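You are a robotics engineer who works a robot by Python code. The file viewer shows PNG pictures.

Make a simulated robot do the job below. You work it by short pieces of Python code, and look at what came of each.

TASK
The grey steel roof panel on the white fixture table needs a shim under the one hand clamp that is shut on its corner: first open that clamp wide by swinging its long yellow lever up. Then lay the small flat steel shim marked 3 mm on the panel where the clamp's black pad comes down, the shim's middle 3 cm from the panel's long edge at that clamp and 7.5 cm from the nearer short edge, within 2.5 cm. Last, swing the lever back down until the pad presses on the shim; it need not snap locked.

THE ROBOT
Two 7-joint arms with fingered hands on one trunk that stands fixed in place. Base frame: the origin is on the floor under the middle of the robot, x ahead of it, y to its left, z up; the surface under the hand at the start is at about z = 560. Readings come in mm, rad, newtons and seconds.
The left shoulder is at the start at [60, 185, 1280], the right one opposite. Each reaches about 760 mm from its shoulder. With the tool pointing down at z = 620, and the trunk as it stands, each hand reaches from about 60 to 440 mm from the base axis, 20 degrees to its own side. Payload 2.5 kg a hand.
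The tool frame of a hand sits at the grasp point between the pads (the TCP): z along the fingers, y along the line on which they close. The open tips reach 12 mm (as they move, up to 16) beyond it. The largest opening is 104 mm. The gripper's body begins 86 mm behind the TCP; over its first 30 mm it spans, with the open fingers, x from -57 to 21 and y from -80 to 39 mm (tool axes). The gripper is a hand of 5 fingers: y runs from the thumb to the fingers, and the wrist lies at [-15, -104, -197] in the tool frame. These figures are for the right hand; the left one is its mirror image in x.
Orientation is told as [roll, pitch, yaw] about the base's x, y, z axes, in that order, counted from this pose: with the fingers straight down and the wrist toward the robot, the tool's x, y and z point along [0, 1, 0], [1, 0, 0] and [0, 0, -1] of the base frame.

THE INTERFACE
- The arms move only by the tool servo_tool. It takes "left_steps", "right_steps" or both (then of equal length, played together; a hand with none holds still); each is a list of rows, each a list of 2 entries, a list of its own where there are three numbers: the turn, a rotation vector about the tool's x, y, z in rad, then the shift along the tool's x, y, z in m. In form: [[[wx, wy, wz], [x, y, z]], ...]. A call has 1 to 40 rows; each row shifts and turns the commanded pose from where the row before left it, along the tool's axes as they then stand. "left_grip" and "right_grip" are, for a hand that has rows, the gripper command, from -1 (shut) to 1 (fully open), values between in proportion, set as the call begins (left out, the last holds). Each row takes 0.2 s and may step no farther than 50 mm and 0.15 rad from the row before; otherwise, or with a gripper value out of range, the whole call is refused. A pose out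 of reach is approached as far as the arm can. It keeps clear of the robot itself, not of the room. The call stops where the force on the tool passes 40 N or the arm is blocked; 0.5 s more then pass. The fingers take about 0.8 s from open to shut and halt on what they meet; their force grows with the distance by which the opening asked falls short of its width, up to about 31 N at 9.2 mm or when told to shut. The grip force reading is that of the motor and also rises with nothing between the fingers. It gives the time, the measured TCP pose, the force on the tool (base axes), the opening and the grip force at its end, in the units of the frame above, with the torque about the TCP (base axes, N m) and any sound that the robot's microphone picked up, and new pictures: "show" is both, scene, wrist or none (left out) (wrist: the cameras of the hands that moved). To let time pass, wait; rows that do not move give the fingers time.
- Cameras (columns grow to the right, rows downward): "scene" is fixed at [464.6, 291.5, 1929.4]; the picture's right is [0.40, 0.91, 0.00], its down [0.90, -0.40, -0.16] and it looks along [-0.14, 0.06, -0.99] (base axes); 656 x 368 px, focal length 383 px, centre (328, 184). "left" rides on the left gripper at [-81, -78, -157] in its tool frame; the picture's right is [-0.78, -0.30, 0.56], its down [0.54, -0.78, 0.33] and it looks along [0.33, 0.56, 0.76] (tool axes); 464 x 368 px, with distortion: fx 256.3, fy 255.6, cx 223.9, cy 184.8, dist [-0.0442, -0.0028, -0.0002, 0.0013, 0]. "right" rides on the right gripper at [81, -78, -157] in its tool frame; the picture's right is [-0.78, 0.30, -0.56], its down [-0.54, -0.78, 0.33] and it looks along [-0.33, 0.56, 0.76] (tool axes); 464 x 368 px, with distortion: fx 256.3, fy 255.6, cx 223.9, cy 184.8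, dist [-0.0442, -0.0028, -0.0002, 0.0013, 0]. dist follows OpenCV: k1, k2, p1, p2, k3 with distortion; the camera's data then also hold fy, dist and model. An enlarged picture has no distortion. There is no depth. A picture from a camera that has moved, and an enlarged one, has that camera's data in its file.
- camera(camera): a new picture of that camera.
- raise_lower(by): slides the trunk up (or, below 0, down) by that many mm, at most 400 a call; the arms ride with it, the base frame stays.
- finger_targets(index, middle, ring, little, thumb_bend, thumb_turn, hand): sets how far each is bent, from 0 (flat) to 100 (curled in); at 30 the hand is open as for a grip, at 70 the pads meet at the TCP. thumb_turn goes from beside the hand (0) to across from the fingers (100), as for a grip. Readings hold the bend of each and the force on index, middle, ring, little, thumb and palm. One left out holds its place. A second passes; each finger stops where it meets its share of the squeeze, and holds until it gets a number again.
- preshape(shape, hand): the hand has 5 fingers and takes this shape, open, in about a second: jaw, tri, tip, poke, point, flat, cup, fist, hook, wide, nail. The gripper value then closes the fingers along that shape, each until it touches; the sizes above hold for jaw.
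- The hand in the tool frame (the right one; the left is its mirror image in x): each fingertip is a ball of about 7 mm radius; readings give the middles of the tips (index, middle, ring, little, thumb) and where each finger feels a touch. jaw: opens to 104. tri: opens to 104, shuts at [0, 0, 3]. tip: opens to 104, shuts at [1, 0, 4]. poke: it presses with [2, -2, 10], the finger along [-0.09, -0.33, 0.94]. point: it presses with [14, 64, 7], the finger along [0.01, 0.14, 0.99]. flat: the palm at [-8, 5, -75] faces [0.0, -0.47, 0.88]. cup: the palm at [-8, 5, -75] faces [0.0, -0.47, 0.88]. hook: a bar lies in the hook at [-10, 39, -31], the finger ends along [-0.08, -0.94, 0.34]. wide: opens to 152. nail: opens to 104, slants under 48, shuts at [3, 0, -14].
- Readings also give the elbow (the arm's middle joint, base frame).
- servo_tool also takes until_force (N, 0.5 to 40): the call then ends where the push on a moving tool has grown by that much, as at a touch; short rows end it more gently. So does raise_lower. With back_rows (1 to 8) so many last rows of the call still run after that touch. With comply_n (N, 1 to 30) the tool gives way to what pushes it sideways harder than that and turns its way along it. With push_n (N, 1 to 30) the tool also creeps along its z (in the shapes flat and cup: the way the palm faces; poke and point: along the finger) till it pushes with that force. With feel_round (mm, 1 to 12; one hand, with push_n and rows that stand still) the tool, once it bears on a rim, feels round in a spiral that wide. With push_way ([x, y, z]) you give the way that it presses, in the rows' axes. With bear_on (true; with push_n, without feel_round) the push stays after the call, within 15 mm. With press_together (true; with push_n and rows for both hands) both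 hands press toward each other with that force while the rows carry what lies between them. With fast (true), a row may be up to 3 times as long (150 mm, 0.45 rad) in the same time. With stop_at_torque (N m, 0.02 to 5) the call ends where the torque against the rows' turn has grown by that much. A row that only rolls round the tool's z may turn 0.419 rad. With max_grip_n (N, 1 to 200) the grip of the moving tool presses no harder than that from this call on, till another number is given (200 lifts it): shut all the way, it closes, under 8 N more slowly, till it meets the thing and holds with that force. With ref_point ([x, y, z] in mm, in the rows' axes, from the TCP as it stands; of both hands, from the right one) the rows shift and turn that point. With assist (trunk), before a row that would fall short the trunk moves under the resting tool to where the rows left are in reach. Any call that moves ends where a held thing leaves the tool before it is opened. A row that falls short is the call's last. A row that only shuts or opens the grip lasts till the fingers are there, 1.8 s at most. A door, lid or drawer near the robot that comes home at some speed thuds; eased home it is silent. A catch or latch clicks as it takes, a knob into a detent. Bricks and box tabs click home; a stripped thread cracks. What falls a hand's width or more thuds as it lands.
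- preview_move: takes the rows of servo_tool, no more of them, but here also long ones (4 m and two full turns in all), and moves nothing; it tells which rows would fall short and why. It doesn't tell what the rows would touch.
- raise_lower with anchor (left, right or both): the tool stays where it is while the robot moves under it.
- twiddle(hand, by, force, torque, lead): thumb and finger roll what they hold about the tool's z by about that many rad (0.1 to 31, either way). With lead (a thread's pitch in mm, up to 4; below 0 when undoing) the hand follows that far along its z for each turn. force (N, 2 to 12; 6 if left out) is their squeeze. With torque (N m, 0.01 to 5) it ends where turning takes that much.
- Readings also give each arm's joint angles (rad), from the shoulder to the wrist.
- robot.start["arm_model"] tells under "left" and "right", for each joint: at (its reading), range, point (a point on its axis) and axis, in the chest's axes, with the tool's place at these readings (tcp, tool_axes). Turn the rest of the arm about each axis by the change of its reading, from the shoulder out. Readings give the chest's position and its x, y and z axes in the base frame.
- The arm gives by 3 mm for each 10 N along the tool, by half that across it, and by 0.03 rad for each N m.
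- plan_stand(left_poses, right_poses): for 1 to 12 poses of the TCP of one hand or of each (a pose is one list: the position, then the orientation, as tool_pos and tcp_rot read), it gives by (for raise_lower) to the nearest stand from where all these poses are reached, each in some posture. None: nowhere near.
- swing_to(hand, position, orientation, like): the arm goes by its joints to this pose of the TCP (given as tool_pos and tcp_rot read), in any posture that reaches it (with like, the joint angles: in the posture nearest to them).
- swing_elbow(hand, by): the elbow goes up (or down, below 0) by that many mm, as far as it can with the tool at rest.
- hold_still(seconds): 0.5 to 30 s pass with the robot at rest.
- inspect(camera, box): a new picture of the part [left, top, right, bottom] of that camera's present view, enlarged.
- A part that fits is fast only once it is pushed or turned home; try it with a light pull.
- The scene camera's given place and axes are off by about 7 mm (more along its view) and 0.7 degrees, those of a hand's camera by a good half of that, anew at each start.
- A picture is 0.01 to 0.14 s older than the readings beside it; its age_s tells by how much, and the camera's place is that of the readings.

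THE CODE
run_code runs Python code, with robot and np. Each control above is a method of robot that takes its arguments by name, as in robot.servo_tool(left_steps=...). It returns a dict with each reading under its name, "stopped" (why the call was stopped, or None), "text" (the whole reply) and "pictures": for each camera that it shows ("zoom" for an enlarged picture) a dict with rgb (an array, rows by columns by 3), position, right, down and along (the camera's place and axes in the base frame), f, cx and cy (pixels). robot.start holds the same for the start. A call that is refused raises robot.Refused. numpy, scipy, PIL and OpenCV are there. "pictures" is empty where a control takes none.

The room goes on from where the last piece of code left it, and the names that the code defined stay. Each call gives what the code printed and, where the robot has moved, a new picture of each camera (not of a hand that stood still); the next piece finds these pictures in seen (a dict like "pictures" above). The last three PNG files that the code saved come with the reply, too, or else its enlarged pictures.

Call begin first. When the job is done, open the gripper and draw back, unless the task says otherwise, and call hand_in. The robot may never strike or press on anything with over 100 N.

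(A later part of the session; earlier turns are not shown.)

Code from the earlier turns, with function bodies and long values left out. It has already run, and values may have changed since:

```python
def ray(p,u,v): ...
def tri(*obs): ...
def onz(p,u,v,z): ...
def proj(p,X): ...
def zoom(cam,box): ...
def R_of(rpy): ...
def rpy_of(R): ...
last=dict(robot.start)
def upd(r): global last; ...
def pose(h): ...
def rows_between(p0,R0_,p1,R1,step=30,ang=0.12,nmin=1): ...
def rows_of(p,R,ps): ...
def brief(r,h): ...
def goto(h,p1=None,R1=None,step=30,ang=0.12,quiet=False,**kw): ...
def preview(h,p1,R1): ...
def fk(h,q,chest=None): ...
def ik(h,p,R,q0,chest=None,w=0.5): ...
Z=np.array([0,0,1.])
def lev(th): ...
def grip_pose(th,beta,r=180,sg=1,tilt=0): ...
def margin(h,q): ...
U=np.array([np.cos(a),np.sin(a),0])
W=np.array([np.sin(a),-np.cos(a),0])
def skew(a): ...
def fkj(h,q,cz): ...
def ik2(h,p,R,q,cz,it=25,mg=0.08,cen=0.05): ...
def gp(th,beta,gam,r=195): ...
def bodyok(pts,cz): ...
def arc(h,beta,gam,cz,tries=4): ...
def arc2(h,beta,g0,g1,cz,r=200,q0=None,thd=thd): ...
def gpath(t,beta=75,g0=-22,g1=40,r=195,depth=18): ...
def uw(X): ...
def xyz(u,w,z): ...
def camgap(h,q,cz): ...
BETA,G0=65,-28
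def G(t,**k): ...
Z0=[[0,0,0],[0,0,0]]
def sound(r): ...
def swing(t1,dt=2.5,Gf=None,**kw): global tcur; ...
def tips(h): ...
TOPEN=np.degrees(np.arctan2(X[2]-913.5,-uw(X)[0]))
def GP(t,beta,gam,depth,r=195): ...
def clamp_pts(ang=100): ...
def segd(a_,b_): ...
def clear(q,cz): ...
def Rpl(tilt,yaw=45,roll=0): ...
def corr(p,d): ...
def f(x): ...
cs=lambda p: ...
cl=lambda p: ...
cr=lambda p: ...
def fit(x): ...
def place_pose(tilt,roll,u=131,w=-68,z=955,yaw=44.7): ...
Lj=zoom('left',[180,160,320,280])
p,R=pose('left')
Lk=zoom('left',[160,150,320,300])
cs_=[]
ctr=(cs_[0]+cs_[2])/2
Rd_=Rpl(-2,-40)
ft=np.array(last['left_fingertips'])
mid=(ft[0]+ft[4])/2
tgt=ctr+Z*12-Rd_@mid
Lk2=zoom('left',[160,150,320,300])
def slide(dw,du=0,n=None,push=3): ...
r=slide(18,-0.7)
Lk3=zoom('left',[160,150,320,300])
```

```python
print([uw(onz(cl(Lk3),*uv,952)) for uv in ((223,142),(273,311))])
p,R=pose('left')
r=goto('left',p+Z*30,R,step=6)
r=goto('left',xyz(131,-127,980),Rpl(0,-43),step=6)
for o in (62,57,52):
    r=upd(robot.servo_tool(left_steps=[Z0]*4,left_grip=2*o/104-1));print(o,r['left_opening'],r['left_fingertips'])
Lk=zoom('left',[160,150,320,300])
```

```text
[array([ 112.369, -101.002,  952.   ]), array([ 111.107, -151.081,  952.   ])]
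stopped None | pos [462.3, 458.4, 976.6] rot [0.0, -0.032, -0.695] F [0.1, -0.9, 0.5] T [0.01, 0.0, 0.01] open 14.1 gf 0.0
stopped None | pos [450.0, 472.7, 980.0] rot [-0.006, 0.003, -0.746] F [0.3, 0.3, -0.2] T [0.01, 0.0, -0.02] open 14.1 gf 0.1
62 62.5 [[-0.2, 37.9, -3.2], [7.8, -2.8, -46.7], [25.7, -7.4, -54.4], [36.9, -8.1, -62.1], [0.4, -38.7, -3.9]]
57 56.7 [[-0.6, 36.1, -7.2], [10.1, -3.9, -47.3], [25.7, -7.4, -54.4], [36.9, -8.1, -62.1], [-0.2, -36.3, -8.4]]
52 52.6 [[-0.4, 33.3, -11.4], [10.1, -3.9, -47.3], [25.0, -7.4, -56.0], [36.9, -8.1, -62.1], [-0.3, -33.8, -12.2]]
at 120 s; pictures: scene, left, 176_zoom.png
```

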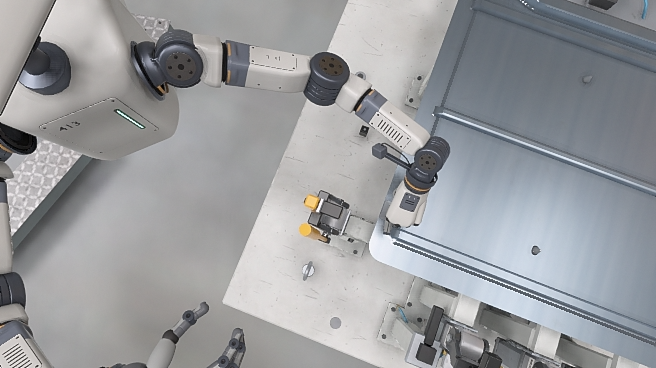

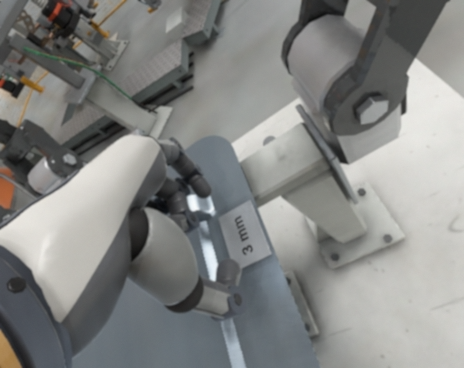

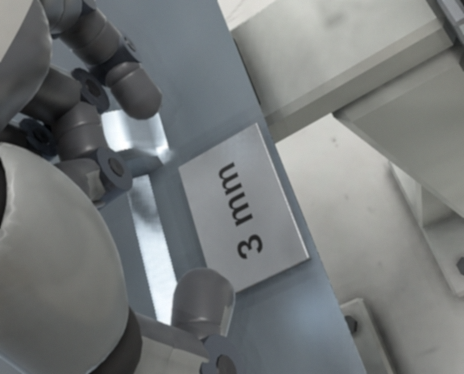

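```python
cc=[onz(cl(Lk),*uv,951.5) for uv in ((178,168),(257,123),(308,258))];print([uw(x) for x in cc])
ctr=(cc[0]+cc[2])/2;print(uw(ctr))
Rd_=Rpl(-0.5,-44.5)
ft=np.array(last['left_fingertips']);mid=(ft[0]+ft[4])/2
tgt=ctr+Z*15-Rd_@mid
r=goto('left',tgt+Z*8,Rd_,step=6,until_force=3)
r=goto('left',tgt,Rd_,step=3,until_force=3)
print([uw(x) for x in tips('left')[[0,4]]])
r=upd(robot.servo_tool(left_steps=[Z0]*10,push_n=2.5));brief(r,'left');print(r['left_finger forces'],r['left_touch'])
print([uw(x) for x in tips('left')[[0,4]]])
Lk2=zoom('left',[160,150,320,300])
```

```text
[array([148.064, -99.837, 951.5  ]), array([112.623, -99.89 , 951.5  ]), array([ 112.725, -149.696,  951.5  ])]
[ 130.395 -124.766  951.5  ]
stopped None | pos [452.9, 468.3, 961.4] rot [-0.001, -0.015, -0.779] F [-0.5, 0.0, 0.8] T [0.01, -0.01, 0.0] open 52.2 gf 0.1
stopped None | pos [450.8, 469.8, 955.8] rot [0.003, -0.003, -0.778] F [1.0, -0.2, 0.8] T [0.01, -0.01, 0.01] open 52.2 gf 0.1
[array([131.17 , -92.26 , 967.299]), array([ 130.186, -159.355,  967.898])]
stopped None | pos [449.7, 468.7, 947.7] rot [0.003, -0.004, -0.775] F [-0.4, 1.3, 3.1] T [0.02, 0.02, -0.01] open 51.3 gf 0.1
[1.2, 0.1, 0.0, 0.1, 2.0, 0.1] [[-4.1, 30.5, -2.4], None, None, None, [2.5, -29.4, -3.3]]
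[array([129.714, -92.259, 959.232]), array([ 128.528, -159.351,  959.764])]
at 125 s; pictures: scene, left, 181_zoom.png
```

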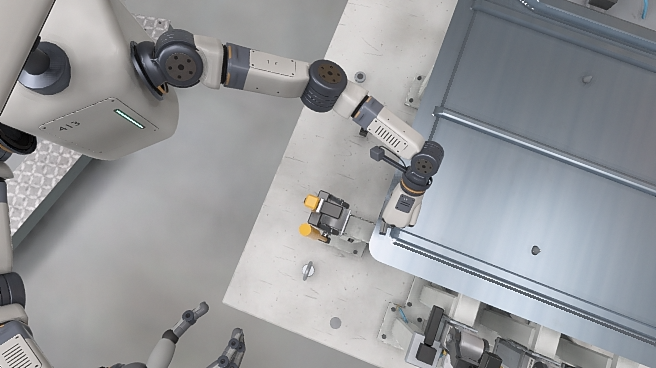

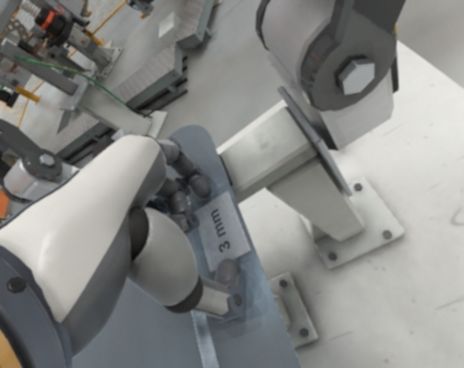

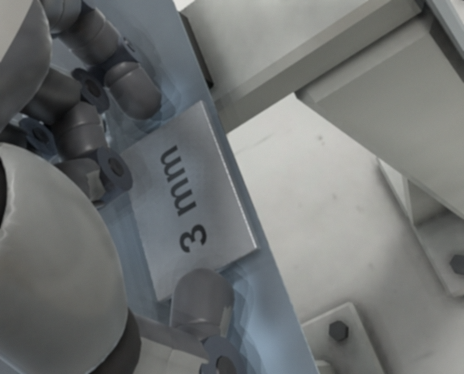

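```python
r=upd(robot.servo_tool(left_steps=[Z0]*8,left_grip=2*47.5/104-1,max_grip_n=5,push_n=2.5));brief(r,'left');print(r['left_finger forces'],r.get('left_touch'))
r=upd(robot.servo_tool(left_steps=[Z0]*6,push_n=3));brief(r,'left');print(r['left_finger forces'],r.get('left_touch'))
r=upd(robot.servo_tool(left_steps=[Z0]*8,left_grip=-1,max_grip_n=5,push_n=3));brief(r,'left');print(r['left_finger forces'],r.get('left_touch'))
print([uw(x) for x in tips('left')[[0,4]]])
Lk2=zoom('left',[160,150,320,300])
```

```text
stopped None | pos [449.6, 468.8, 945.3] rot [0.004, -0.004, -0.778] F [-0.2, 0.0, 1.1] T [0.02, -0.01, 0.01] open 44.5 gf 0.5
[1.6, 0.0, 0.0, 0.0, 1.6, 0.1] [[1.0, 25.8, -9.3], None, None, None, [0.6, -23.6, -9.0]]
stopped None | pos [449.5, 468.7, 945.4] rot [0.004, -0.004, -0.778] F [0.4, 0.1, 2.4] T [-0.01, -0.03, 0.0] open 44.0 gf 0.8
[2.3, 0.0, 0.0, 0.0, 1.2, 0.0] [[-2.4, 25.6, -8.4], None, None, None, [1.1, -24.0, -9.4]]
stopped None | pos [449.5, 469.1, 945.4] rot [0.004, -0.004, -0.778] F [0.4, 0.2, 2.4] T [-0.04, -0.05, -0.03] open 44.1 gf 4.1
[5.9, 0.0, 0.0, 0.1, 6.2, 0.0] [[-0.2, 25.9, -8.4], None, None, None, [2.3, -23.4, -8.5]]
[array([129.372, -96.386, 959.015]), array([ 127.911, -155.577,  960.577])]
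at 130 s; pictures: scene, left, 186_zoom.png
```

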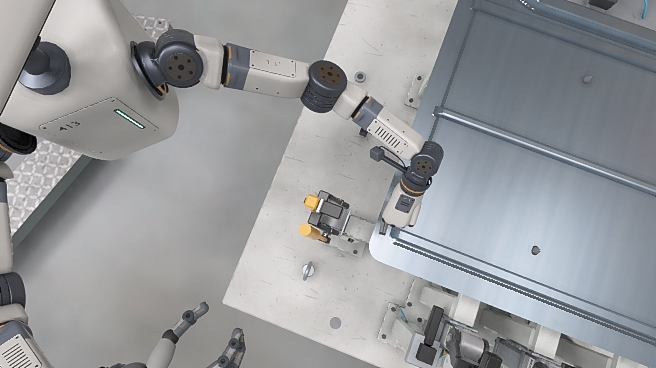

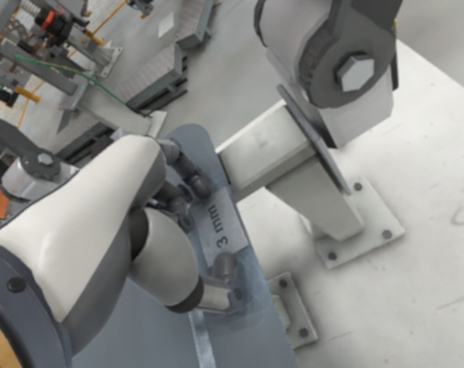

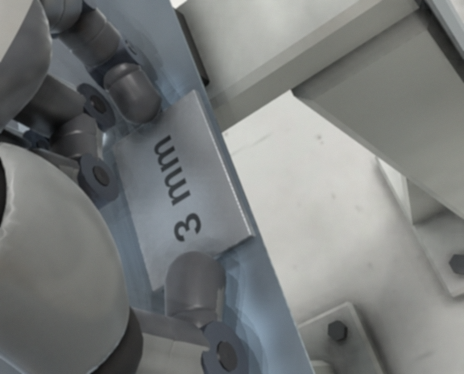

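```python
print([uw(onz(cl(Lk2),*uv,953)) for uv in ((195,90),(252,235))])
p,R=pose('left')
r=goto('left',p+W*22+Z*1.2-U*0.3,R,step=2,until_force=3)
print(r['left_finger forces'],r.get('left_touch'));print([uw(x) for x in tips('left')[[0,4]]])
Lk3=zoom('left',[160,150,320,300])
```

```text
[array([110.403, -98.981, 953.   ]), array([ 109.254, -148.382,  953.   ])]
stopped None | pos [464.3, 452.7, 945.1] rot [0.002, -0.004, -0.778] F [-1.0, 0.5, 3.2] T [-0.01, 0.01, -0.02] open 44.1 gf 4.6
[5.7, 0.1, 0.1, 0.0, 6.9, 0.1] [[1.7, 26.3, -9.4], None, None, None, [0.7, -23.6, -7.8]]
[array([128.461, -74.316, 958.717]), array([ 127.002, -133.507,  960.279])]
at 133 s; pictures: scene, left, 189_zoom.png
```

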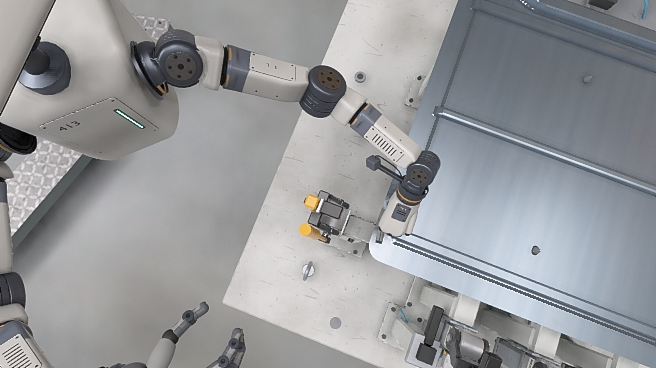

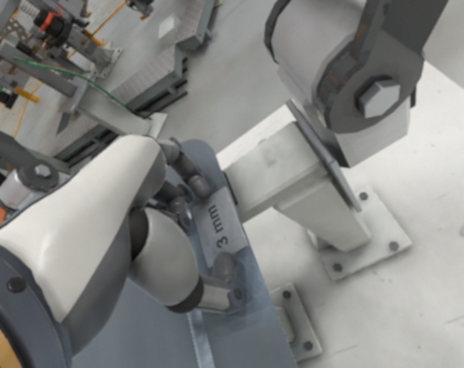

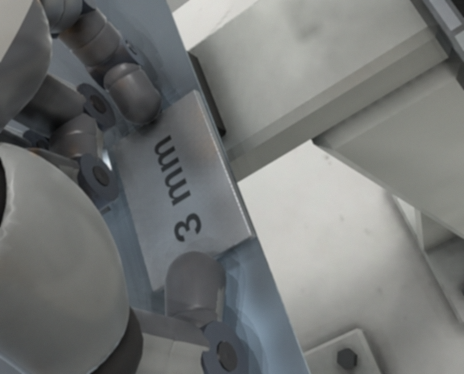

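```python
p,R=pose('left')
r=goto('left',p+W*34+Z*1.2+U*2.0,R,step=2,until_force=3)
print(r['left_finger forces'],r.get('left_touch'));print([uw(x) for x in tips('left')[[0,4]]],clear(np.array(r['left_joint angles']),r['chest position'][2]))
r=upd(robot.hold_still(seconds=0.7));print(r['left_mean force'])
Lk3=zoom('left',[160,130,320,300])
Sk=zoom('scene',[345,205,415,270])
```

```text
stopped None | pos [490.5, 430.8, 947.3] rot [0.002, -0.002, -0.778] F [0.5, -0.2, -0.9] T [0.01, 0.0, -0.01] open 43.9 gf 4.5
[5.0, 0.1, 0.0, 0.0, 4.9, 0.0] [[4.0, 26.3, -8.4], None, None, None, [2.6, -24.4, -6.8]]
[array([131.798, -40.305, 960.858]), array([130.34 , -99.493, 962.538])] {'fore': 139, 'hand': 142, 'cam': 76}
[0.13, 0.13, 0.12]
at 137 s; pictures: scene, left, 193_zoom.png, 194_zoom.png
```

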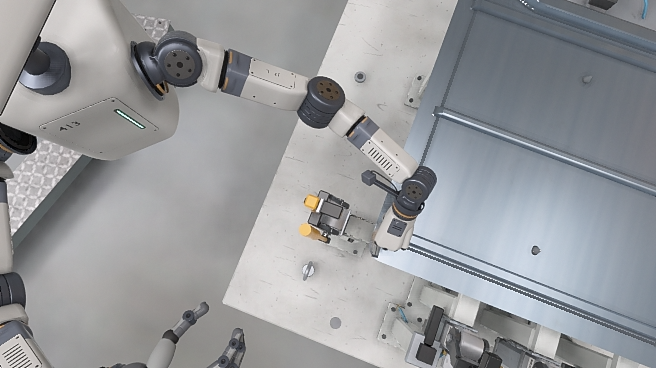

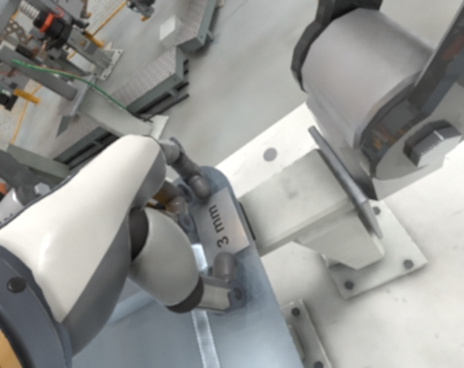

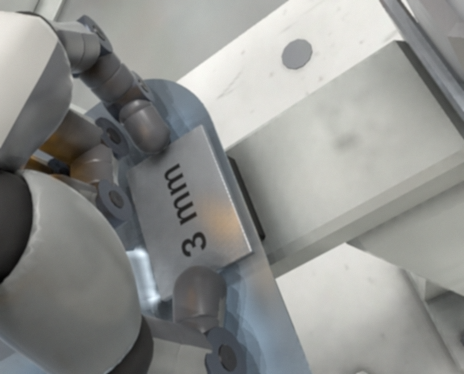

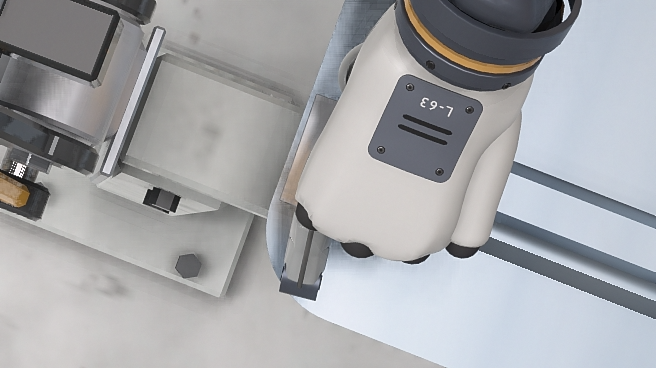

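```python
r=upd(robot.servo_tool(left_steps=[Z0]*5,push_n=1.5));brief(r,'left')
r=upd(robot.servo_tool(left_steps=[Z0]*3+[[[0,0,0],[0,0,-0.0007]]]*3,left_grip=2*51/104-1));brief(r,'left');print(r['left_finger forces'],r['left_fingertips'],sound(r))
p,R=pose('left')
r=goto('left',p+Z*35,R,step=4);print(r['left_finger forces'],sound(r))
Lk3=zoom('left',[160,150,320,300])
```

```text
stopped None | pos [489.8, 430.2, 944.9] rot [0.004, -0.004, -0.778] F [0.1, 0.3, 1.4] T [-0.02, -0.04, -0.03] open 43.9 gf 5.3
stopped None | pos [489.8, 430.6, 948.5] rot [0.002, -0.007, -0.779] F [-0.5, 2.3, 5.0] T [-0.13, -0.12, 0.0] open 51.3 gf 0.0
[4.5, 0.0, 0.1, 0.1, 0.0, 0.0] [[0.3, 33.3, -9.9], [8.5, -2.2, -57.4], [25.5, -4.8, -63.5], [36.7, -6.4, -68.9], [-1.0, -33.0, -13.1]] []
stopped None | pos [490.2, 429.5, 981.0] rot [0.005, -0.001, -0.776] F [0.7, 0.2, -0.2] T [0.0, 0.01, 0.0] open 50.5 gf 0.0
[0.0, 0.0, 0.0, 0.0, 0.0, 0.1] []
at 143 s; pictures: scene, left, 199_zoom.png
```

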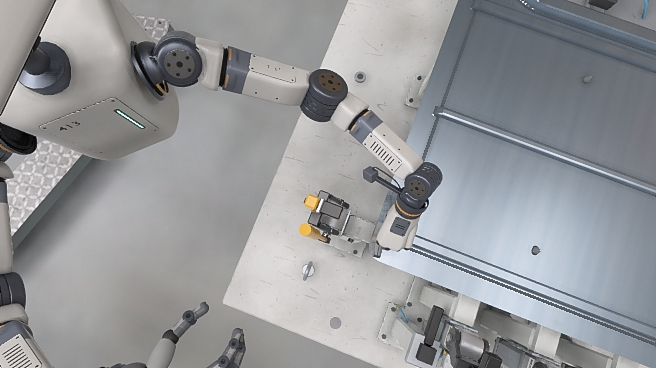

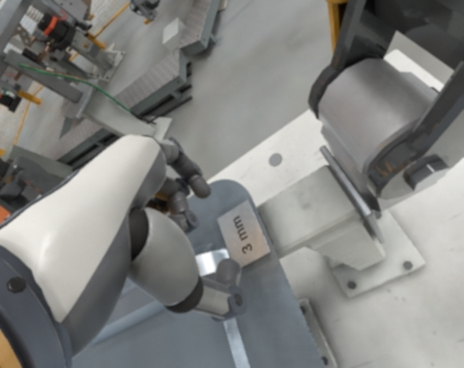

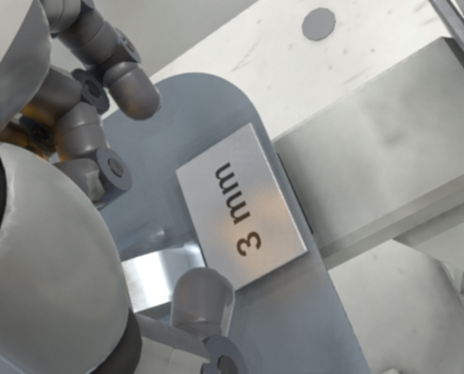

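```python
cc=[onz(cl(Lk3),*uv,952) for uv in ((176,171),(251,123),(306,252))];print([uw(x) for x in cc],uw((cc[0]+cc[2])/2))
r=goto('left',xyz(135,-150,1010),Rpl(0,-38),step=12,until_force=5)
r=goto('left',xyz(110,-250,1070),Rpl(0,-15),step=20)
Sm=zoom('scene',[355,205,425,275])
Lm=zoom('left',[190,110,340,240])
```

```text
[array([145.753, -42.556, 952.   ]), array([110.774, -42.049, 952.   ]), array([110.271, -91.587, 952.   ])] [128.012 -67.072 952.   ]
stopped None | pos [437.7, 491.6, 1008.6] rot [-0.002, -0.001, -0.669] F [-0.2, 0.2, 0.7] T [-0.02, 0.0, -0.02] open 50.5 gf 0.0
stopped None | pos [345.2, 543.0, 1070.8] rot [-0.006, 0.003, -0.255] F [0.3, -0.6, 0.7] T [-0.01, 0.01, 0.03] open 50.5 gf 0.1
at 149 s; pictures: scene, left, 203_zoom.png, 204_zoom.png
```

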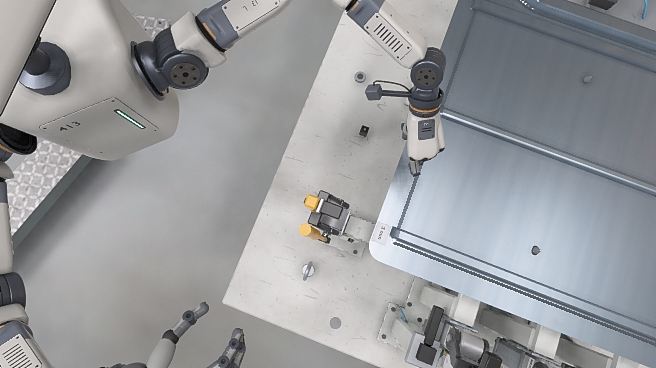

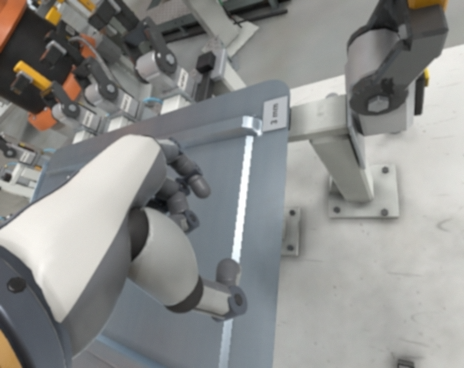

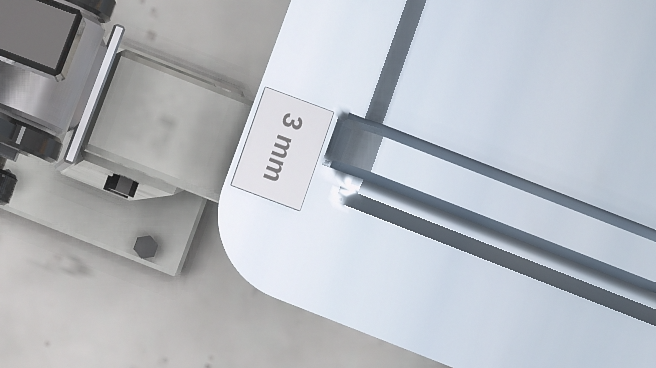

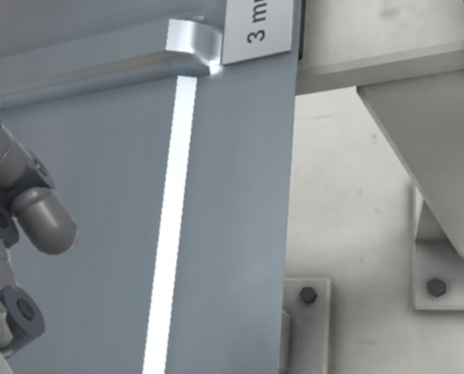

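```python
cc=np.array([uw(onz(cs(Sm),*uv,952)) for uv in ((266,87),(333,111),(301,210),(231,185))]);c=cc.mean(0)
el=np.array([uw(onz(cs(Sm),*uv,950)) for uv in ((289,0),(225,180))]);es=np.array([uw(onz(cs(Sm),*uv,950)) for uv in ((280,300),(453,368))])
print(c,'from long',c[0]-np.interp(c[1],el[:,1],el[:,0]),'from short',es[:,1].mean()-c[1])
r=goto('left',[280,545,1290],R_of([0,-0.3,-0.2]),step=30)
print(r['left_joint angles'],r['left_elbow'])
if not r['stopped']:
    r=upd(robot.raise_lower(by=-200));brief(r,'left');brief(r,'right')
    r=goto('right',*GP(TOPEN,65,10,-70),step=20)
    print(r['right_joint angles'],r['chest position'])
```

```text
[130.216 -68.367 952.   ] from long 20.701299210191337 from short 67.64546432382782
stopped None | pos [281.3, 544.8, 1289.3] rot [0.001, -0.303, -0.204] F [-0.3, 0.3, 1.3] T [-0.02, -0.04, -0.04] open 50.5 gf 0.2
[1.297, 2.014, -0.815, 1.302, 2.239, -1.408, -0.744] [-37.1, 434.7, 1317.9]
stopped None | pos [280.2, 543.9, 1089.7] rot [0.001, -0.303, -0.204] F [0.7, -0.2, -0.4] T [-0.02, 0.0, -0.01] open 50.5 gf 0.0
stopped None | pos [502.8, 102.2, 1135.7] rot [1.168, -0.177, 0.596] F [-0.7, -0.5, 0.2] T [0.0, 0.03, 0.01] open 49.2 gf 0.0
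stopped None | pos [454.9, 206.9, 1133.7] rot [1.168, -0.177, 0.596] F [-0.4, -0.2, -0.2] T [-0.02, 0.0, 0.0] open 49.2 gf 0.0
[1.515, 0.145, -1.075, 1.255, 1.937, -0.754, 0.644] [1.9, 0.9, 1076.4]
at 157 s; pictures: scene, right, left
```

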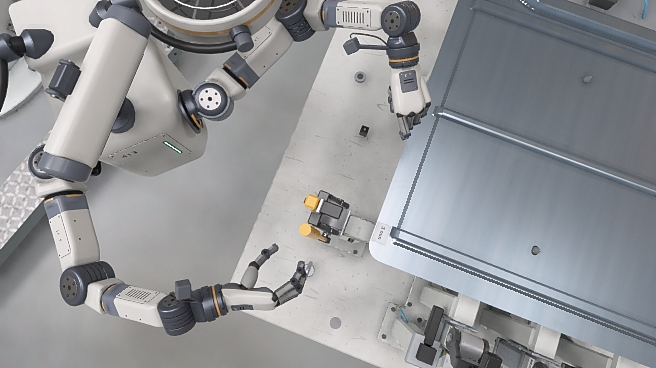

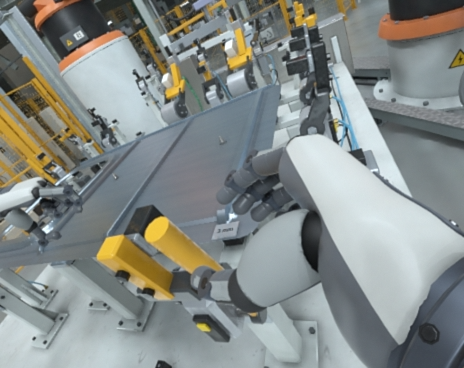

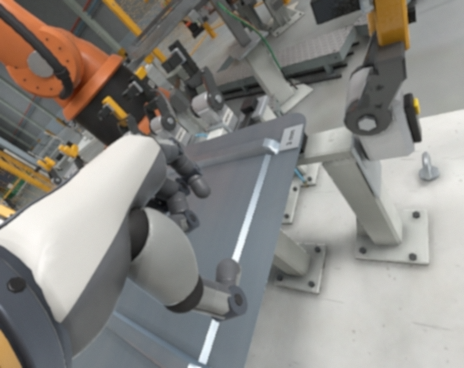

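```python
def G2(t):
    g=G0+(40-G0)*np.clip((t+16)/116,0,1)
    g=min(g,22)
    return GP(t,65,g,24)
p,R=pose('right')
ps=[GP(TOPEN,65,10,d) for d in (-30,0,24)]+[GP(TOPEN,65,16,24)]+[G2(t) for t in np.linspace(TOPEN,-15,20)]
print(robot.preview_move(right_steps=rows_of(p,R,ps))['text'])
q=np.array(last['right_joint angles'])
for p_,R_ in ps:
    q,e,_=ik2('right',p_,R_,q,1078);print(q,round(e,1))
```

```text
every row is in reach
right fingertips at the last pose, as now bent (base frame): [[283.0, 186.0, 877.0], [297.0, 192.0, 885.0], [311.0, 193.0, 894.0], [326.0, 187.0, 904.0], [320.0, 176.0, 825.0]]
[ 1.488  0.087 -1.12   1.302  1.833 -0.673  0.738] 0.0
[ 1.476  0.037 -1.156  1.317  1.753 -0.618  0.81 ] 0.0
[ 1.469 -0.006 -1.188  1.318  1.69  -0.576  0.869] 0.0
[ 1.534  0.043 -1.301  1.425  1.449 -0.456  1.24 ] 0.0
[ 1.557  0.059 -1.343  1.514  1.081 -0.459  1.671] 0.0
[ 1.449  0.105 -1.293  1.633  0.858 -0.456  1.756] 0.0
[ 1.32   0.136 -1.232  1.732  0.684 -0.456  1.768] 0.0
[ 1.25   0.181 -1.227  1.784  0.641 -0.366  1.701] 0.0
[ 1.202  0.228 -1.244  1.817  0.622 -0.253  1.626] 0.0
[ 1.171  0.273 -1.275  1.835  0.605 -0.129  1.556] 0.0
[ 1.151  0.312 -1.316  1.839  0.581  0.001  1.494] 0.0
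[ 1.138  0.344 -1.36   1.831  0.544  0.13   1.44 ] 0.0
[ 1.124  0.366 -1.4    1.812  0.495  0.254  1.393] 0.0
[ 1.108  0.38  -1.433  1.784  0.436  0.37   1.348] 0.0
[ 1.088  0.386 -1.457  1.747  0.371  0.479  1.303] 0.0
[ 1.065  0.385 -1.472  1.704  0.304  0.58   1.254] 0.0
[ 1.04   0.378 -1.48   1.656  0.236  0.674  1.202] 0.0
[ 1.013  0.366 -1.482  1.602  0.168  0.761  1.146] 0.0
[ 0.986  0.35  -1.479  1.545  0.101  0.841  1.084] 0.0
[ 0.959  0.33  -1.472  1.485  0.035  0.915  1.017] 0.0
[ 0.933  0.306 -1.462  1.421 -0.029  0.983  0.945] 0.0
[ 0.909  0.279 -1.45   1.355 -0.09   1.044  0.866] 0.0
[ 0.885  0.249 -1.436  1.285 -0.148  1.1    0.782] 0.0
[ 0.864  0.215 -1.422  1.212 -0.202  1.15   0.691] 0.0
at 157 s; pictures: scene
```

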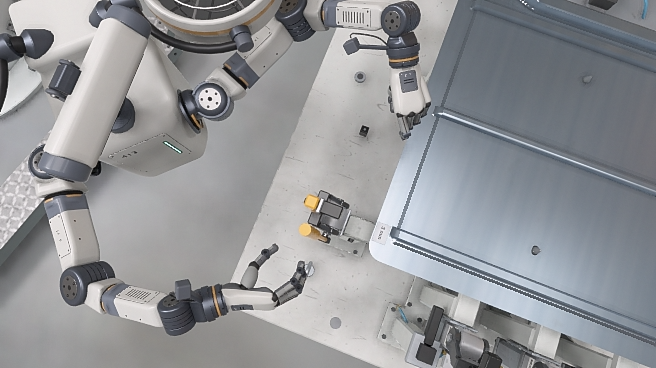

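```python
r=goto('right',*GP(TOPEN,65,10,24),step=8,until_force=4);print(r['right_finger forces'])
if not r['stopped']:
    r=upd(robot.servo_tool(right_steps=[Z0]*4,right_grip=-0.62));brief(r,'right');print(r['right_finger forces'])
    r=goto('right',*G2(TOPEN),step=4,ang=0.05,until_force=4);print(r['right_finger forces'])
    r=upd(robot.servo_tool(right_steps=[Z0]*5,right_grip=-1,max_grip_n=15));brief(r,'right');print(r['right_finger forces'],r.get('right_touch'))
    print(np.array([uw(x) for x in tips('right')]))
z2=zoom('scene',[285,185,345,255])
```

```text
stopped None | pos [406.4, 283.2, 1093.7] rot [1.164, -0.169, 0.604] F [-0.9, 0.1, 0.1] T [0.0, -0.01, 0.02] open 49.2 gf 0.0
[0.1, 0.0, 0.0, 0.1, 0.0, 0.0]
stopped stopped in row 4 (right hand): the held thing left the tool; the commanded pose is now the measured one | pos [408.1, 285.0, 1095.2] rot [1.164, -0.169, 0.604] F [0.7, 1.4, 1.0] T [0.01, -0.01, 0.04] open 18.5 gf 0.1
[0.0, 0.0, 1.7, 0.5, 0.0, 0.0]
stopped None | pos [412.9, 285.1, 1095.0] rot [1.204, -0.166, 0.388] F [0.6, 2.0, 0.0] T [0.07, 0.02, 0.08] open 18.5 gf 0.1
[0.0, 0.1, 2.8, 0.0, 0.0, 0.1]
stopped None | pos [413.0, 285.1, 1095.1] rot [1.199, -0.17, 0.385] F [-2.6, 1.2, 0.1] T [0.03, -0.12, -0.1] open 5.4 gf 14.8
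[7.4, 2.6, 1.5, 3.0, 15.9, 0.0] [[6.4, 14.0, -19.5], [-12.8, 8.9, -2.8], [-29.4, 13.7, -2.7], [-42.1, 12.7, -10.4], [0.0, -9.9, -19.3]]
[[ -17.771  -22.375 1100.9  ]
 [ -16.316  -15.972 1085.921]
 [  -8.267   -1.379 1072.781]
 [ -14.054   13.574 1062.414]
 [ -29.682  -24.157 1092.744]]
at 167 s; pictures: scene, right, 216_zoom.png
```

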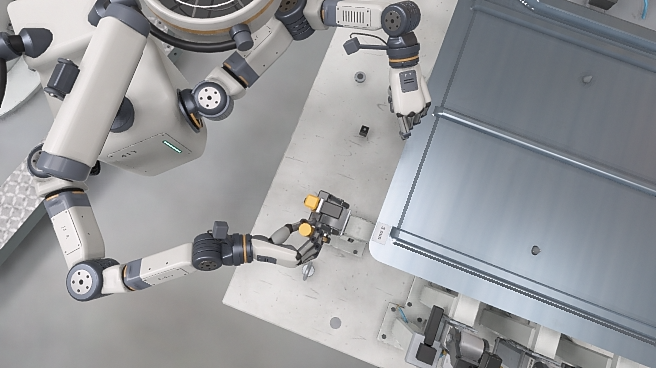

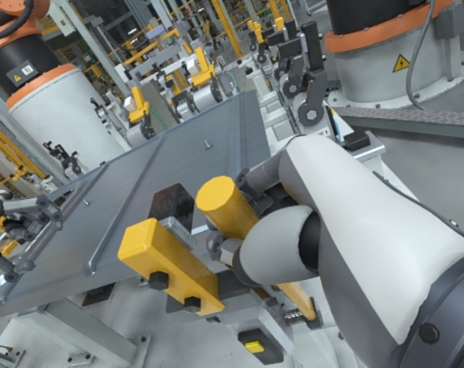

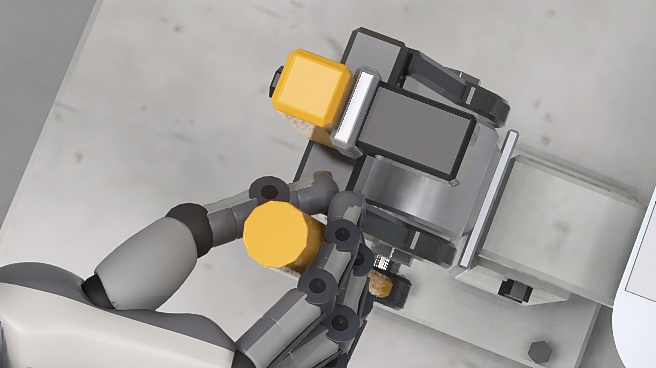

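```python
tcur=TOPEN
for t in (75,69,62,53,44,35):
    r=swing(t,2.0,Gf=G2)
    if r['stopped'] or np.linalg.norm(r['right_wrist_force'])>16:break
print(r['right_joint angles'],r['chest position'])
z1=zoom('left',[240,60,400,190])
```

```text
t=75.0 stop=None F(t,r,w)= [ 6.4 -0.8 -3.9] dev [ 0.5 -2.2 -1.8] T [-0.03, -0.11, 0.04] open 4.5 [9.9, 3.4, 2.4, 2.9, 14.3, 0.0] []
t=69.0 stop=None F(t,r,w)= [ 4.3 -1.9 -2.8] dev [-1.3 -3.6 -1.8] T [0.02, -0.09, -0.02] open 4.5 [9.2, 3.2, 2.0, 3.4, 14.7, 0.0] []
t=62.0 stop=None F(t,r,w)= [ 4.5 -2.1 -4.1] dev [-1.1 -2.5  0.3] T [0.07, -0.08, -0.09] open 5.1 [7.7, 2.8, 1.6, 3.6, 15.1, 0.0] []
t=53.0 stop=None F(t,r,w)= [ 3.6 -3.1 -4.1] dev [-1.3 -1.8 -2.2] T [0.07, -0.19, -0.19] open 4.6 [6.3, 2.7, 1.9, 4.5, 13.7, 0.1] []
t=44.0 stop=None F(t,r,w)= [ 2.2 -4.  -3.3] dev [-1.1 -2.3 -1.5] T [0.02, -0.11, -0.2] open 3.5 [6.8, 1.3, 1.9, 4.8, 13.0, 0.0] []
t=35.0 stop=None F(t,r,w)= [ 3.3 -2.3 -3. ] dev [ 0.2 -0.4 -2.5] T [0.1, -0.09, -0.18] open 4.3 [6.2, 0.8, 1.6, 5.3, 11.5, 0.0] []
[1.051, 0.365, -1.361, 1.785, 0.257, 0.34, 1.491] [0.9, 0.3, 1074.8]
at 174 s; pictures: scene, right, 224_zoom.png
```

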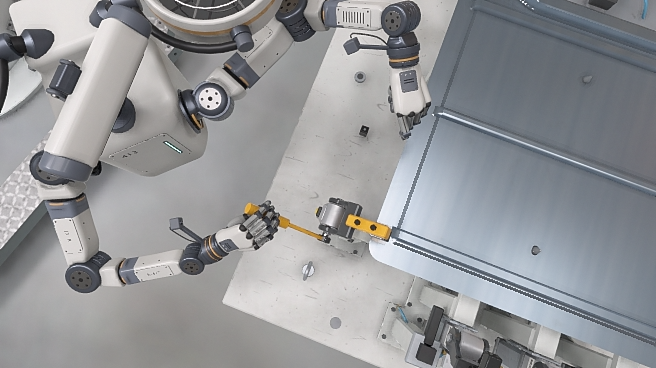

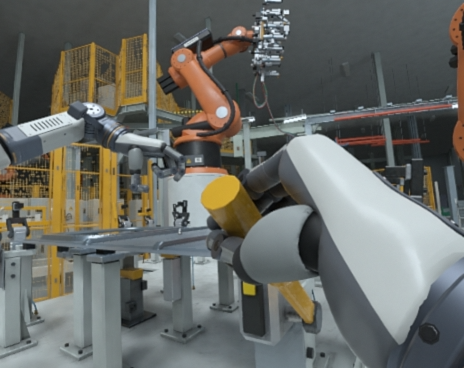

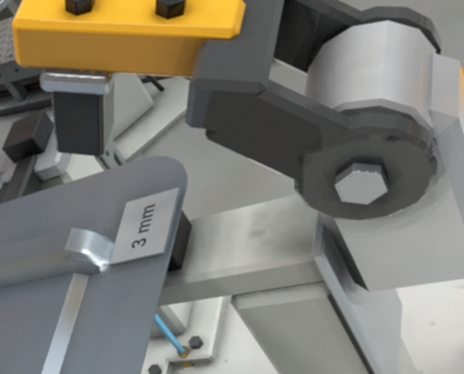

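```python
for t in (27,20,15):
    r=swing(t,2.0,Gf=G2)
    if r['stopped'] or np.linalg.norm(r['right_wrist_force'])>14:break
z1=zoom('left',[250,90,340,165])
PAD=xyz(134,-70,955)
p,R=pose('left');qn=np.array(last['left_joint angles'])
for pitch,yaw,pt in ((-0.7,-0.35,xyz(110,-250,1030)),(-0.9,-0.35,xyz(110,-240,1040)),(-0.9,-0.2,xyz(110,-240,1040)),(-1.1,-0.3,xyz(110,-240,1050))):
    R_=R_of([0,pitch,yaw]);c=pt+R_@np.array([-81,-78,-157.])
    pic=dict(position=c,right=R_@np.array([-0.78,-0.30,0.56]),down=R_@np.array([0.54,-0.78,0.33]),along=R_@np.array([0.33,0.56,0.76]),f=256,cx=224,cy=185)
    q,e,pts=ik2('left',pt,R_,qn,1076,it=40)
    print(pitch,yaw,uw(c),proj(pic,PAD),q,round(e,1),uw(pts[5]),uw(pts[3]))
```

```text
t=27.0 stop=None F(t,r,w)= [ 2.1 -3.7 -5.2] dev [-0.7 -0.8 -2.2] T [0.11, -0.1, -0.12] open 3.6 [6.0, 1.2, 1.7, 5.1, 11.4, 0.0] []
t=20.0 stop=None F(t,r,w)= [ 3.6 -2.7 -5.1] dev [ 0.3 -1.6 -2.1] T [0.12, -0.11, -0.13] open 4.1 [6.0, 1.0, 1.5, 5.2, 10.9, 0.1] []
t=15.0 stop=None F(t,r,w)= [ 3.3 -4.2 -4.9] dev [-1.   0.1 -1.3] T [0.1, -0.09, -0.05] open 3.3 [5.3, 0.5, 1.5, 5.1, 9.7, 0.1] []
-0.7 -0.35 [ -32.232 -360.397 1099.831] [308.267 181.228] [ 1.882  1.937 -1.549  1.227  2.562 -1.179 -1.188] 0.1 [  34.676 -443.346 1113.704] [-218.623 -433.321 1052.537]
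-0.9 -0.35 [ -36.816 -360.03  1076.493] [326.56  215.436] [ 2.1    1.995 -1.738  1.266  2.69  -1.118 -1.295] 0.2 [  29.309 -444.56  1080.911] [-225.357 -432.781 1026.061]
-0.9 -0.2 [ -53.105 -336.742 1076.493] [345.353 208.288] [ 2.105  2.111 -1.709  1.48   2.56  -0.902 -1.172] 0.2 [  -0.369 -430.255 1080.843] [-251.556 -441.207 1011.654]
-1.1 -0.3 [ -44.449 -355.916 1051.7  ] [354.536 246.377] [ 2.377  2.109 -1.886  1.332  2.701 -1.054 -1.346] 0.2 [  17.397 -443.607 1046.441] [-235.003 -424.674  983.686]
at 177 s; pictures: scene, right, 229_zoom.png
```

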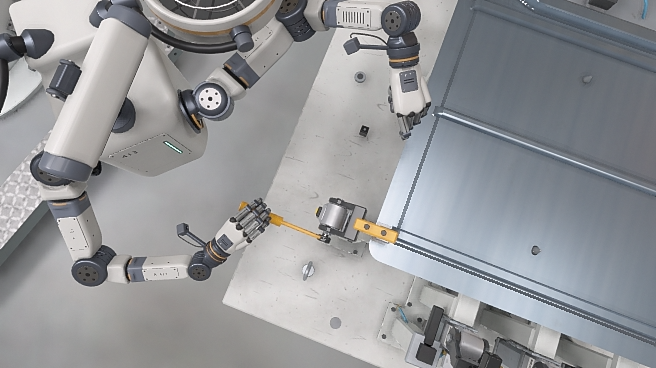

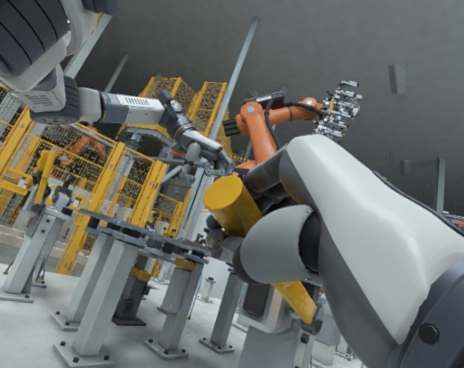

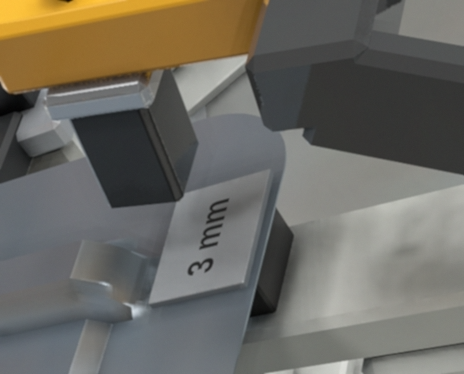

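```python
R_=R_of([0,-0.9,-0.35]);pt=xyz(110,-240,1035)
print(preview('left',pt,R_))
r=goto('left',pt,R_,step=12,ang=0.08,until_force=5);brief(r,'right');print(r['chest position'])
def padview():
    pic=robot.camera(camera='left')['pictures']['left'];u,v=proj(cl(pic),xyz(132,-66,962))
    return zoom('left',[int(u-39),int(v-31),int(u+39),int(v+31)])
z1=padview()
```

```text
every row is in reach
left fingertips at the last pose, as now bent (base frame): [[364.0, 532.0, 1069.0], [320.0, 558.0, 1062.0], [318.0, 576.0, 1065.0], [316.0, 589.0, 1068.0], [324.0, 546.0, 1017.0]]
stopped None | pos [354.4, 535.5, 1034.6] rot [0.005, -0.9, -0.352] F [0.6, 0.3, -0.4] T [0.01, -0.06, -0.01] open 50.5 gf 0.0
stopped None | pos [300.3, 179.2, 955.8] rot [0.556, -1.266, 1.379] F [-1.2, 4.1, 0.1] T [0.08, -0.08, -0.06] open 1.9 gf 14.4
[0.9, 0.1, 1075.0]
at 182 s; pictures: scene, left, 234_zoom.png
```

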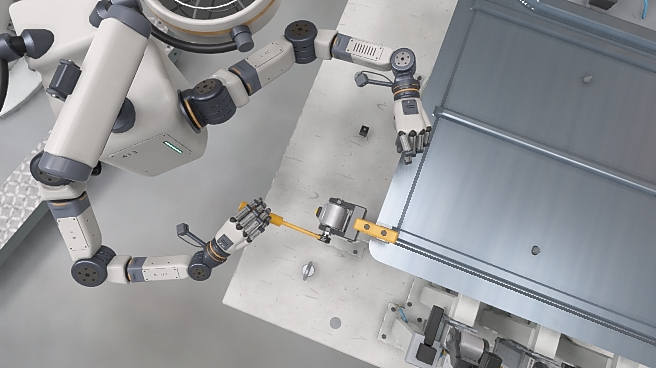

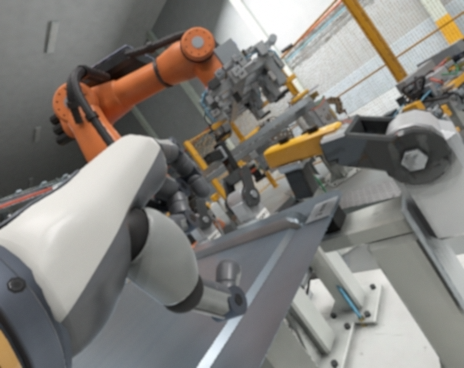

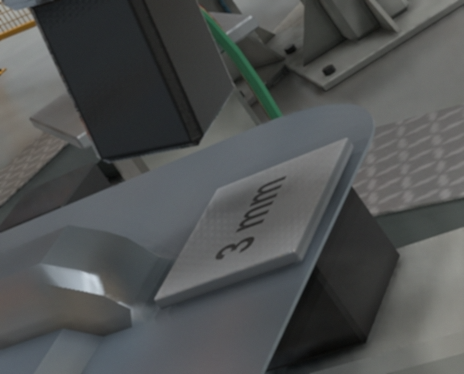

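```python
for t in (11,7,4):
    r=swing(t,1.0,Gf=G2,until_force=6)
    z1=padview()
    if r['stopped'] or np.linalg.norm(r['right_wrist_force'])>13:break
print(r['right_touch'])
```

```text
t=11.0 stop=None F(t,r,w)= [ 3.  -2.6 -4.6] dev [ 0.7  0.6 -2. ] T [0.07, -0.08, -0.02] open 2.5 [7.6, 0.3, 1.6, 4.2, 11.2, 0.0] []
t=7.0 stop=None F(t,r,w)= [ 3.8 -0.9 -6.7] dev [-0.   0.3 -2.2] T [0.13, -0.14, -0.11] open 2.5 [7.1, 0.3, 1.6, 4.7, 11.0, 0.1] []
t=4.0 stop=None F(t,r,w)= [ 3.9 -0.3 -6.2] dev [ 0.8  1.  -2.2] T [0.11, -0.11, -0.1] open 2.7 [6.8, 0.6, 1.4, 5.2, 11.1, 0.0] []
[[7.1, 16.0, -23.5], [-10.5, 6.2, -4.4], [-28.2, 13.1, -4.0], [-42.0, 12.8, -10.6], [-0.5, -8.5, -20.8]]
at 185 s; pictures: scene, right, 238_zoom.png, 241_zoom.png, 244_zoom.png
```

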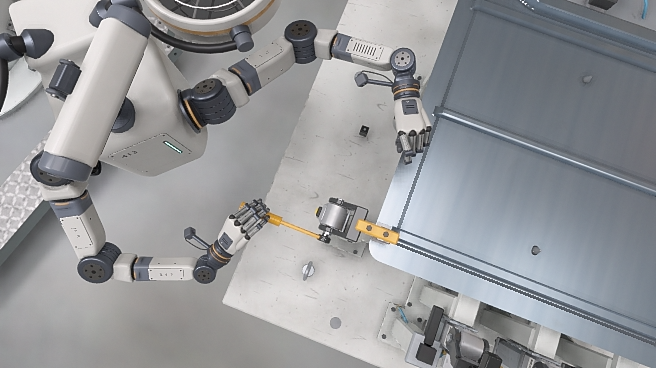

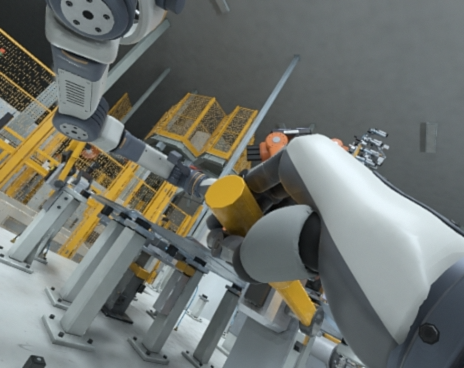

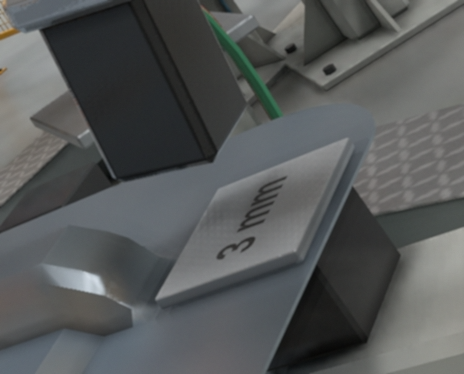

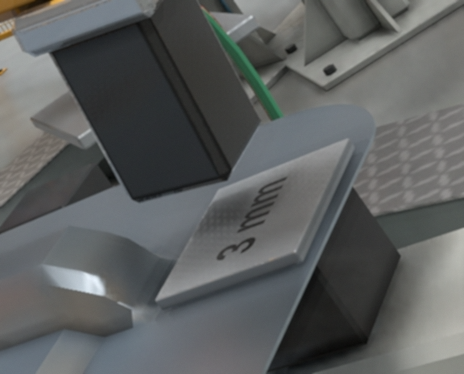

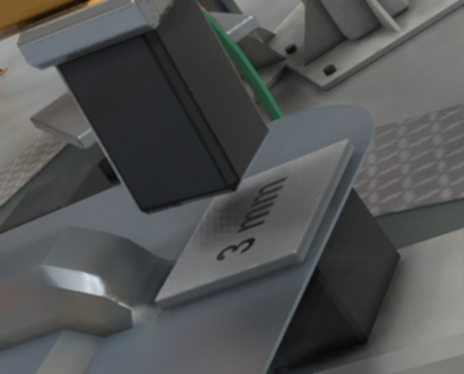

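```python
for t in (0,-3,-6):
    r=swing(t,0.75,Gf=G2,until_force=6)
    z1=padview()
    if r['stopped'] or np.linalg.norm(r['right_wrist_force'])>13:break
print(r['right_touch'])
```

```text
t=0.0 stop=None F(t,r,w)= [ 3.3 -2.6 -7.4] dev [ 0.1  1.2 -2.4] T [0.03, -0.01, -0.1] open 2.3 [7.3, 0.0, 1.5, 3.9, 10.9, 0.0] []
t=-3.0 stop=None F(t,r,w)= [ 3.5 -0.6 -6.6] dev [-0.4  0.2 -2.7] T [0.09, -0.05, -0.13] open 2.1 [7.2, 0.0, 1.2, 4.3, 10.7, 0.1] []
t=-6.0 stop=None F(t,r,w)= [ 3.4 -1.1 -6.9] dev [ 0.5  0.2 -3.6] T [0.05, -0.06, -0.1] open 2.1 [6.7, 0.0, 1.4, 3.7, 9.2, 0.0] []
[[9.9, 16.0, -26.4], None, [-28.3, 11.5, -4.4], [-41.2, 13.4, -11.7], [-0.5, -8.3, -21.2]]
at 189 s; pictures: scene, right, 248_zoom.png, 251_zoom.png, 254_zoom.png
```

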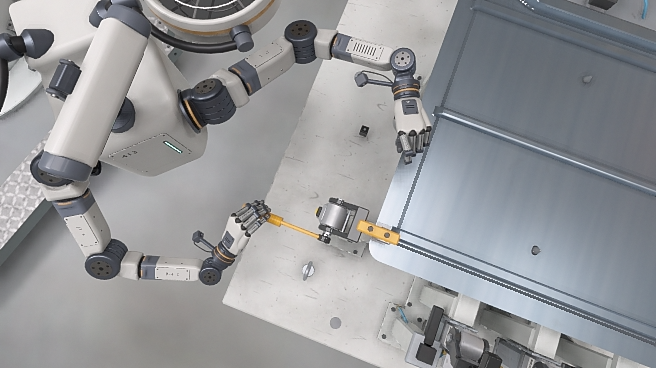

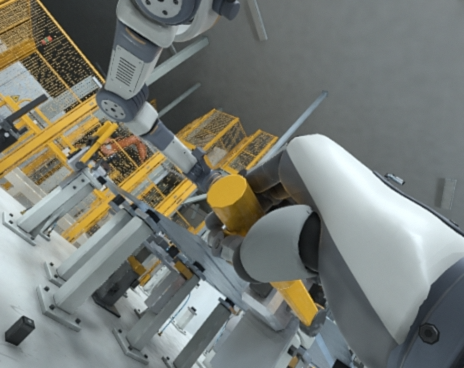

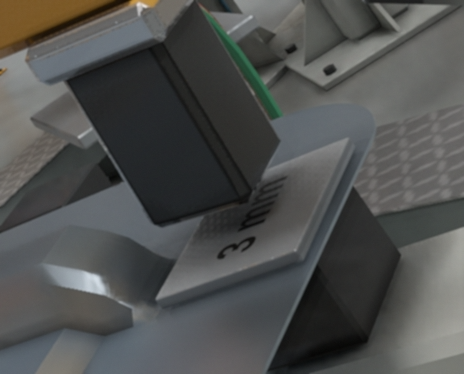

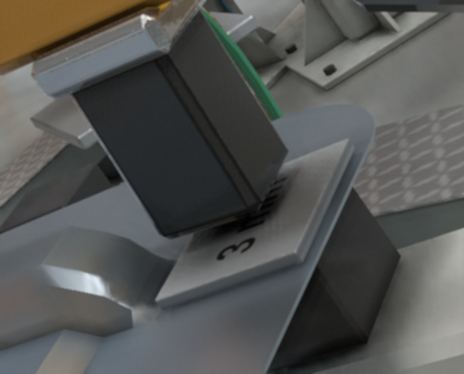

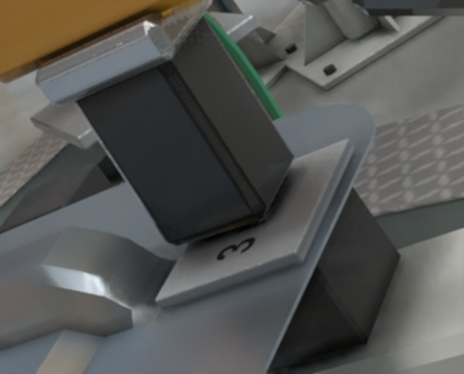

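```python
for t in (-7.5,-9,-10.5,-12,-13.5):
    r=swing(t,0.5,Gf=G2,until_force=6)
    r2=upd(robot.hold_still(seconds=0.5));Ft=np.array(r2['right_mean force'])@lev(np.radians(t))[1];print('   mean Ft',round(Ft,1))
    z1=padview()
    if r['stopped'] or Ft>7:break
```

```text
t=-7.5 stop=None F(t,r,w)= [ 4.   0.8 -6.9] dev [-1.   0.5 -2.9] T [0.03, -0.12, -0.14] open 1.6 [7.6, 0.1, 1.4, 3.9, 8.6, 0.0] []
   mean Ft 3.6
t=-9.0 stop=None F(t,r,w)= [ 5.2  2.1 -6.6] dev [ 1.5  0.1 -2.4] T [0.07, -0.09, -0.15] open 1.4 [7.7, 0.0, 1.3, 3.8, 8.1, 0.0] []
   mean Ft 4.5
t=-10.5 stop=stopped in row 3 (right hand): the force on the tool changed by as much as was asked; the commanded pose now lies on the row's line, as far along as the tool got F(t,r,w)= [ 3.   0.3 -3.2] dev [ 5.6  0.3 -4.1] T [0.0, -0.07, -0.12] open 0.7 [6.9, 0.0, 1.2, 4.8, 8.5, 0.0] []
   mean Ft 2.8
at 194 s; pictures: scene, right, 259_zoom.png, 263_zoom.png, 267_zoom.png
```

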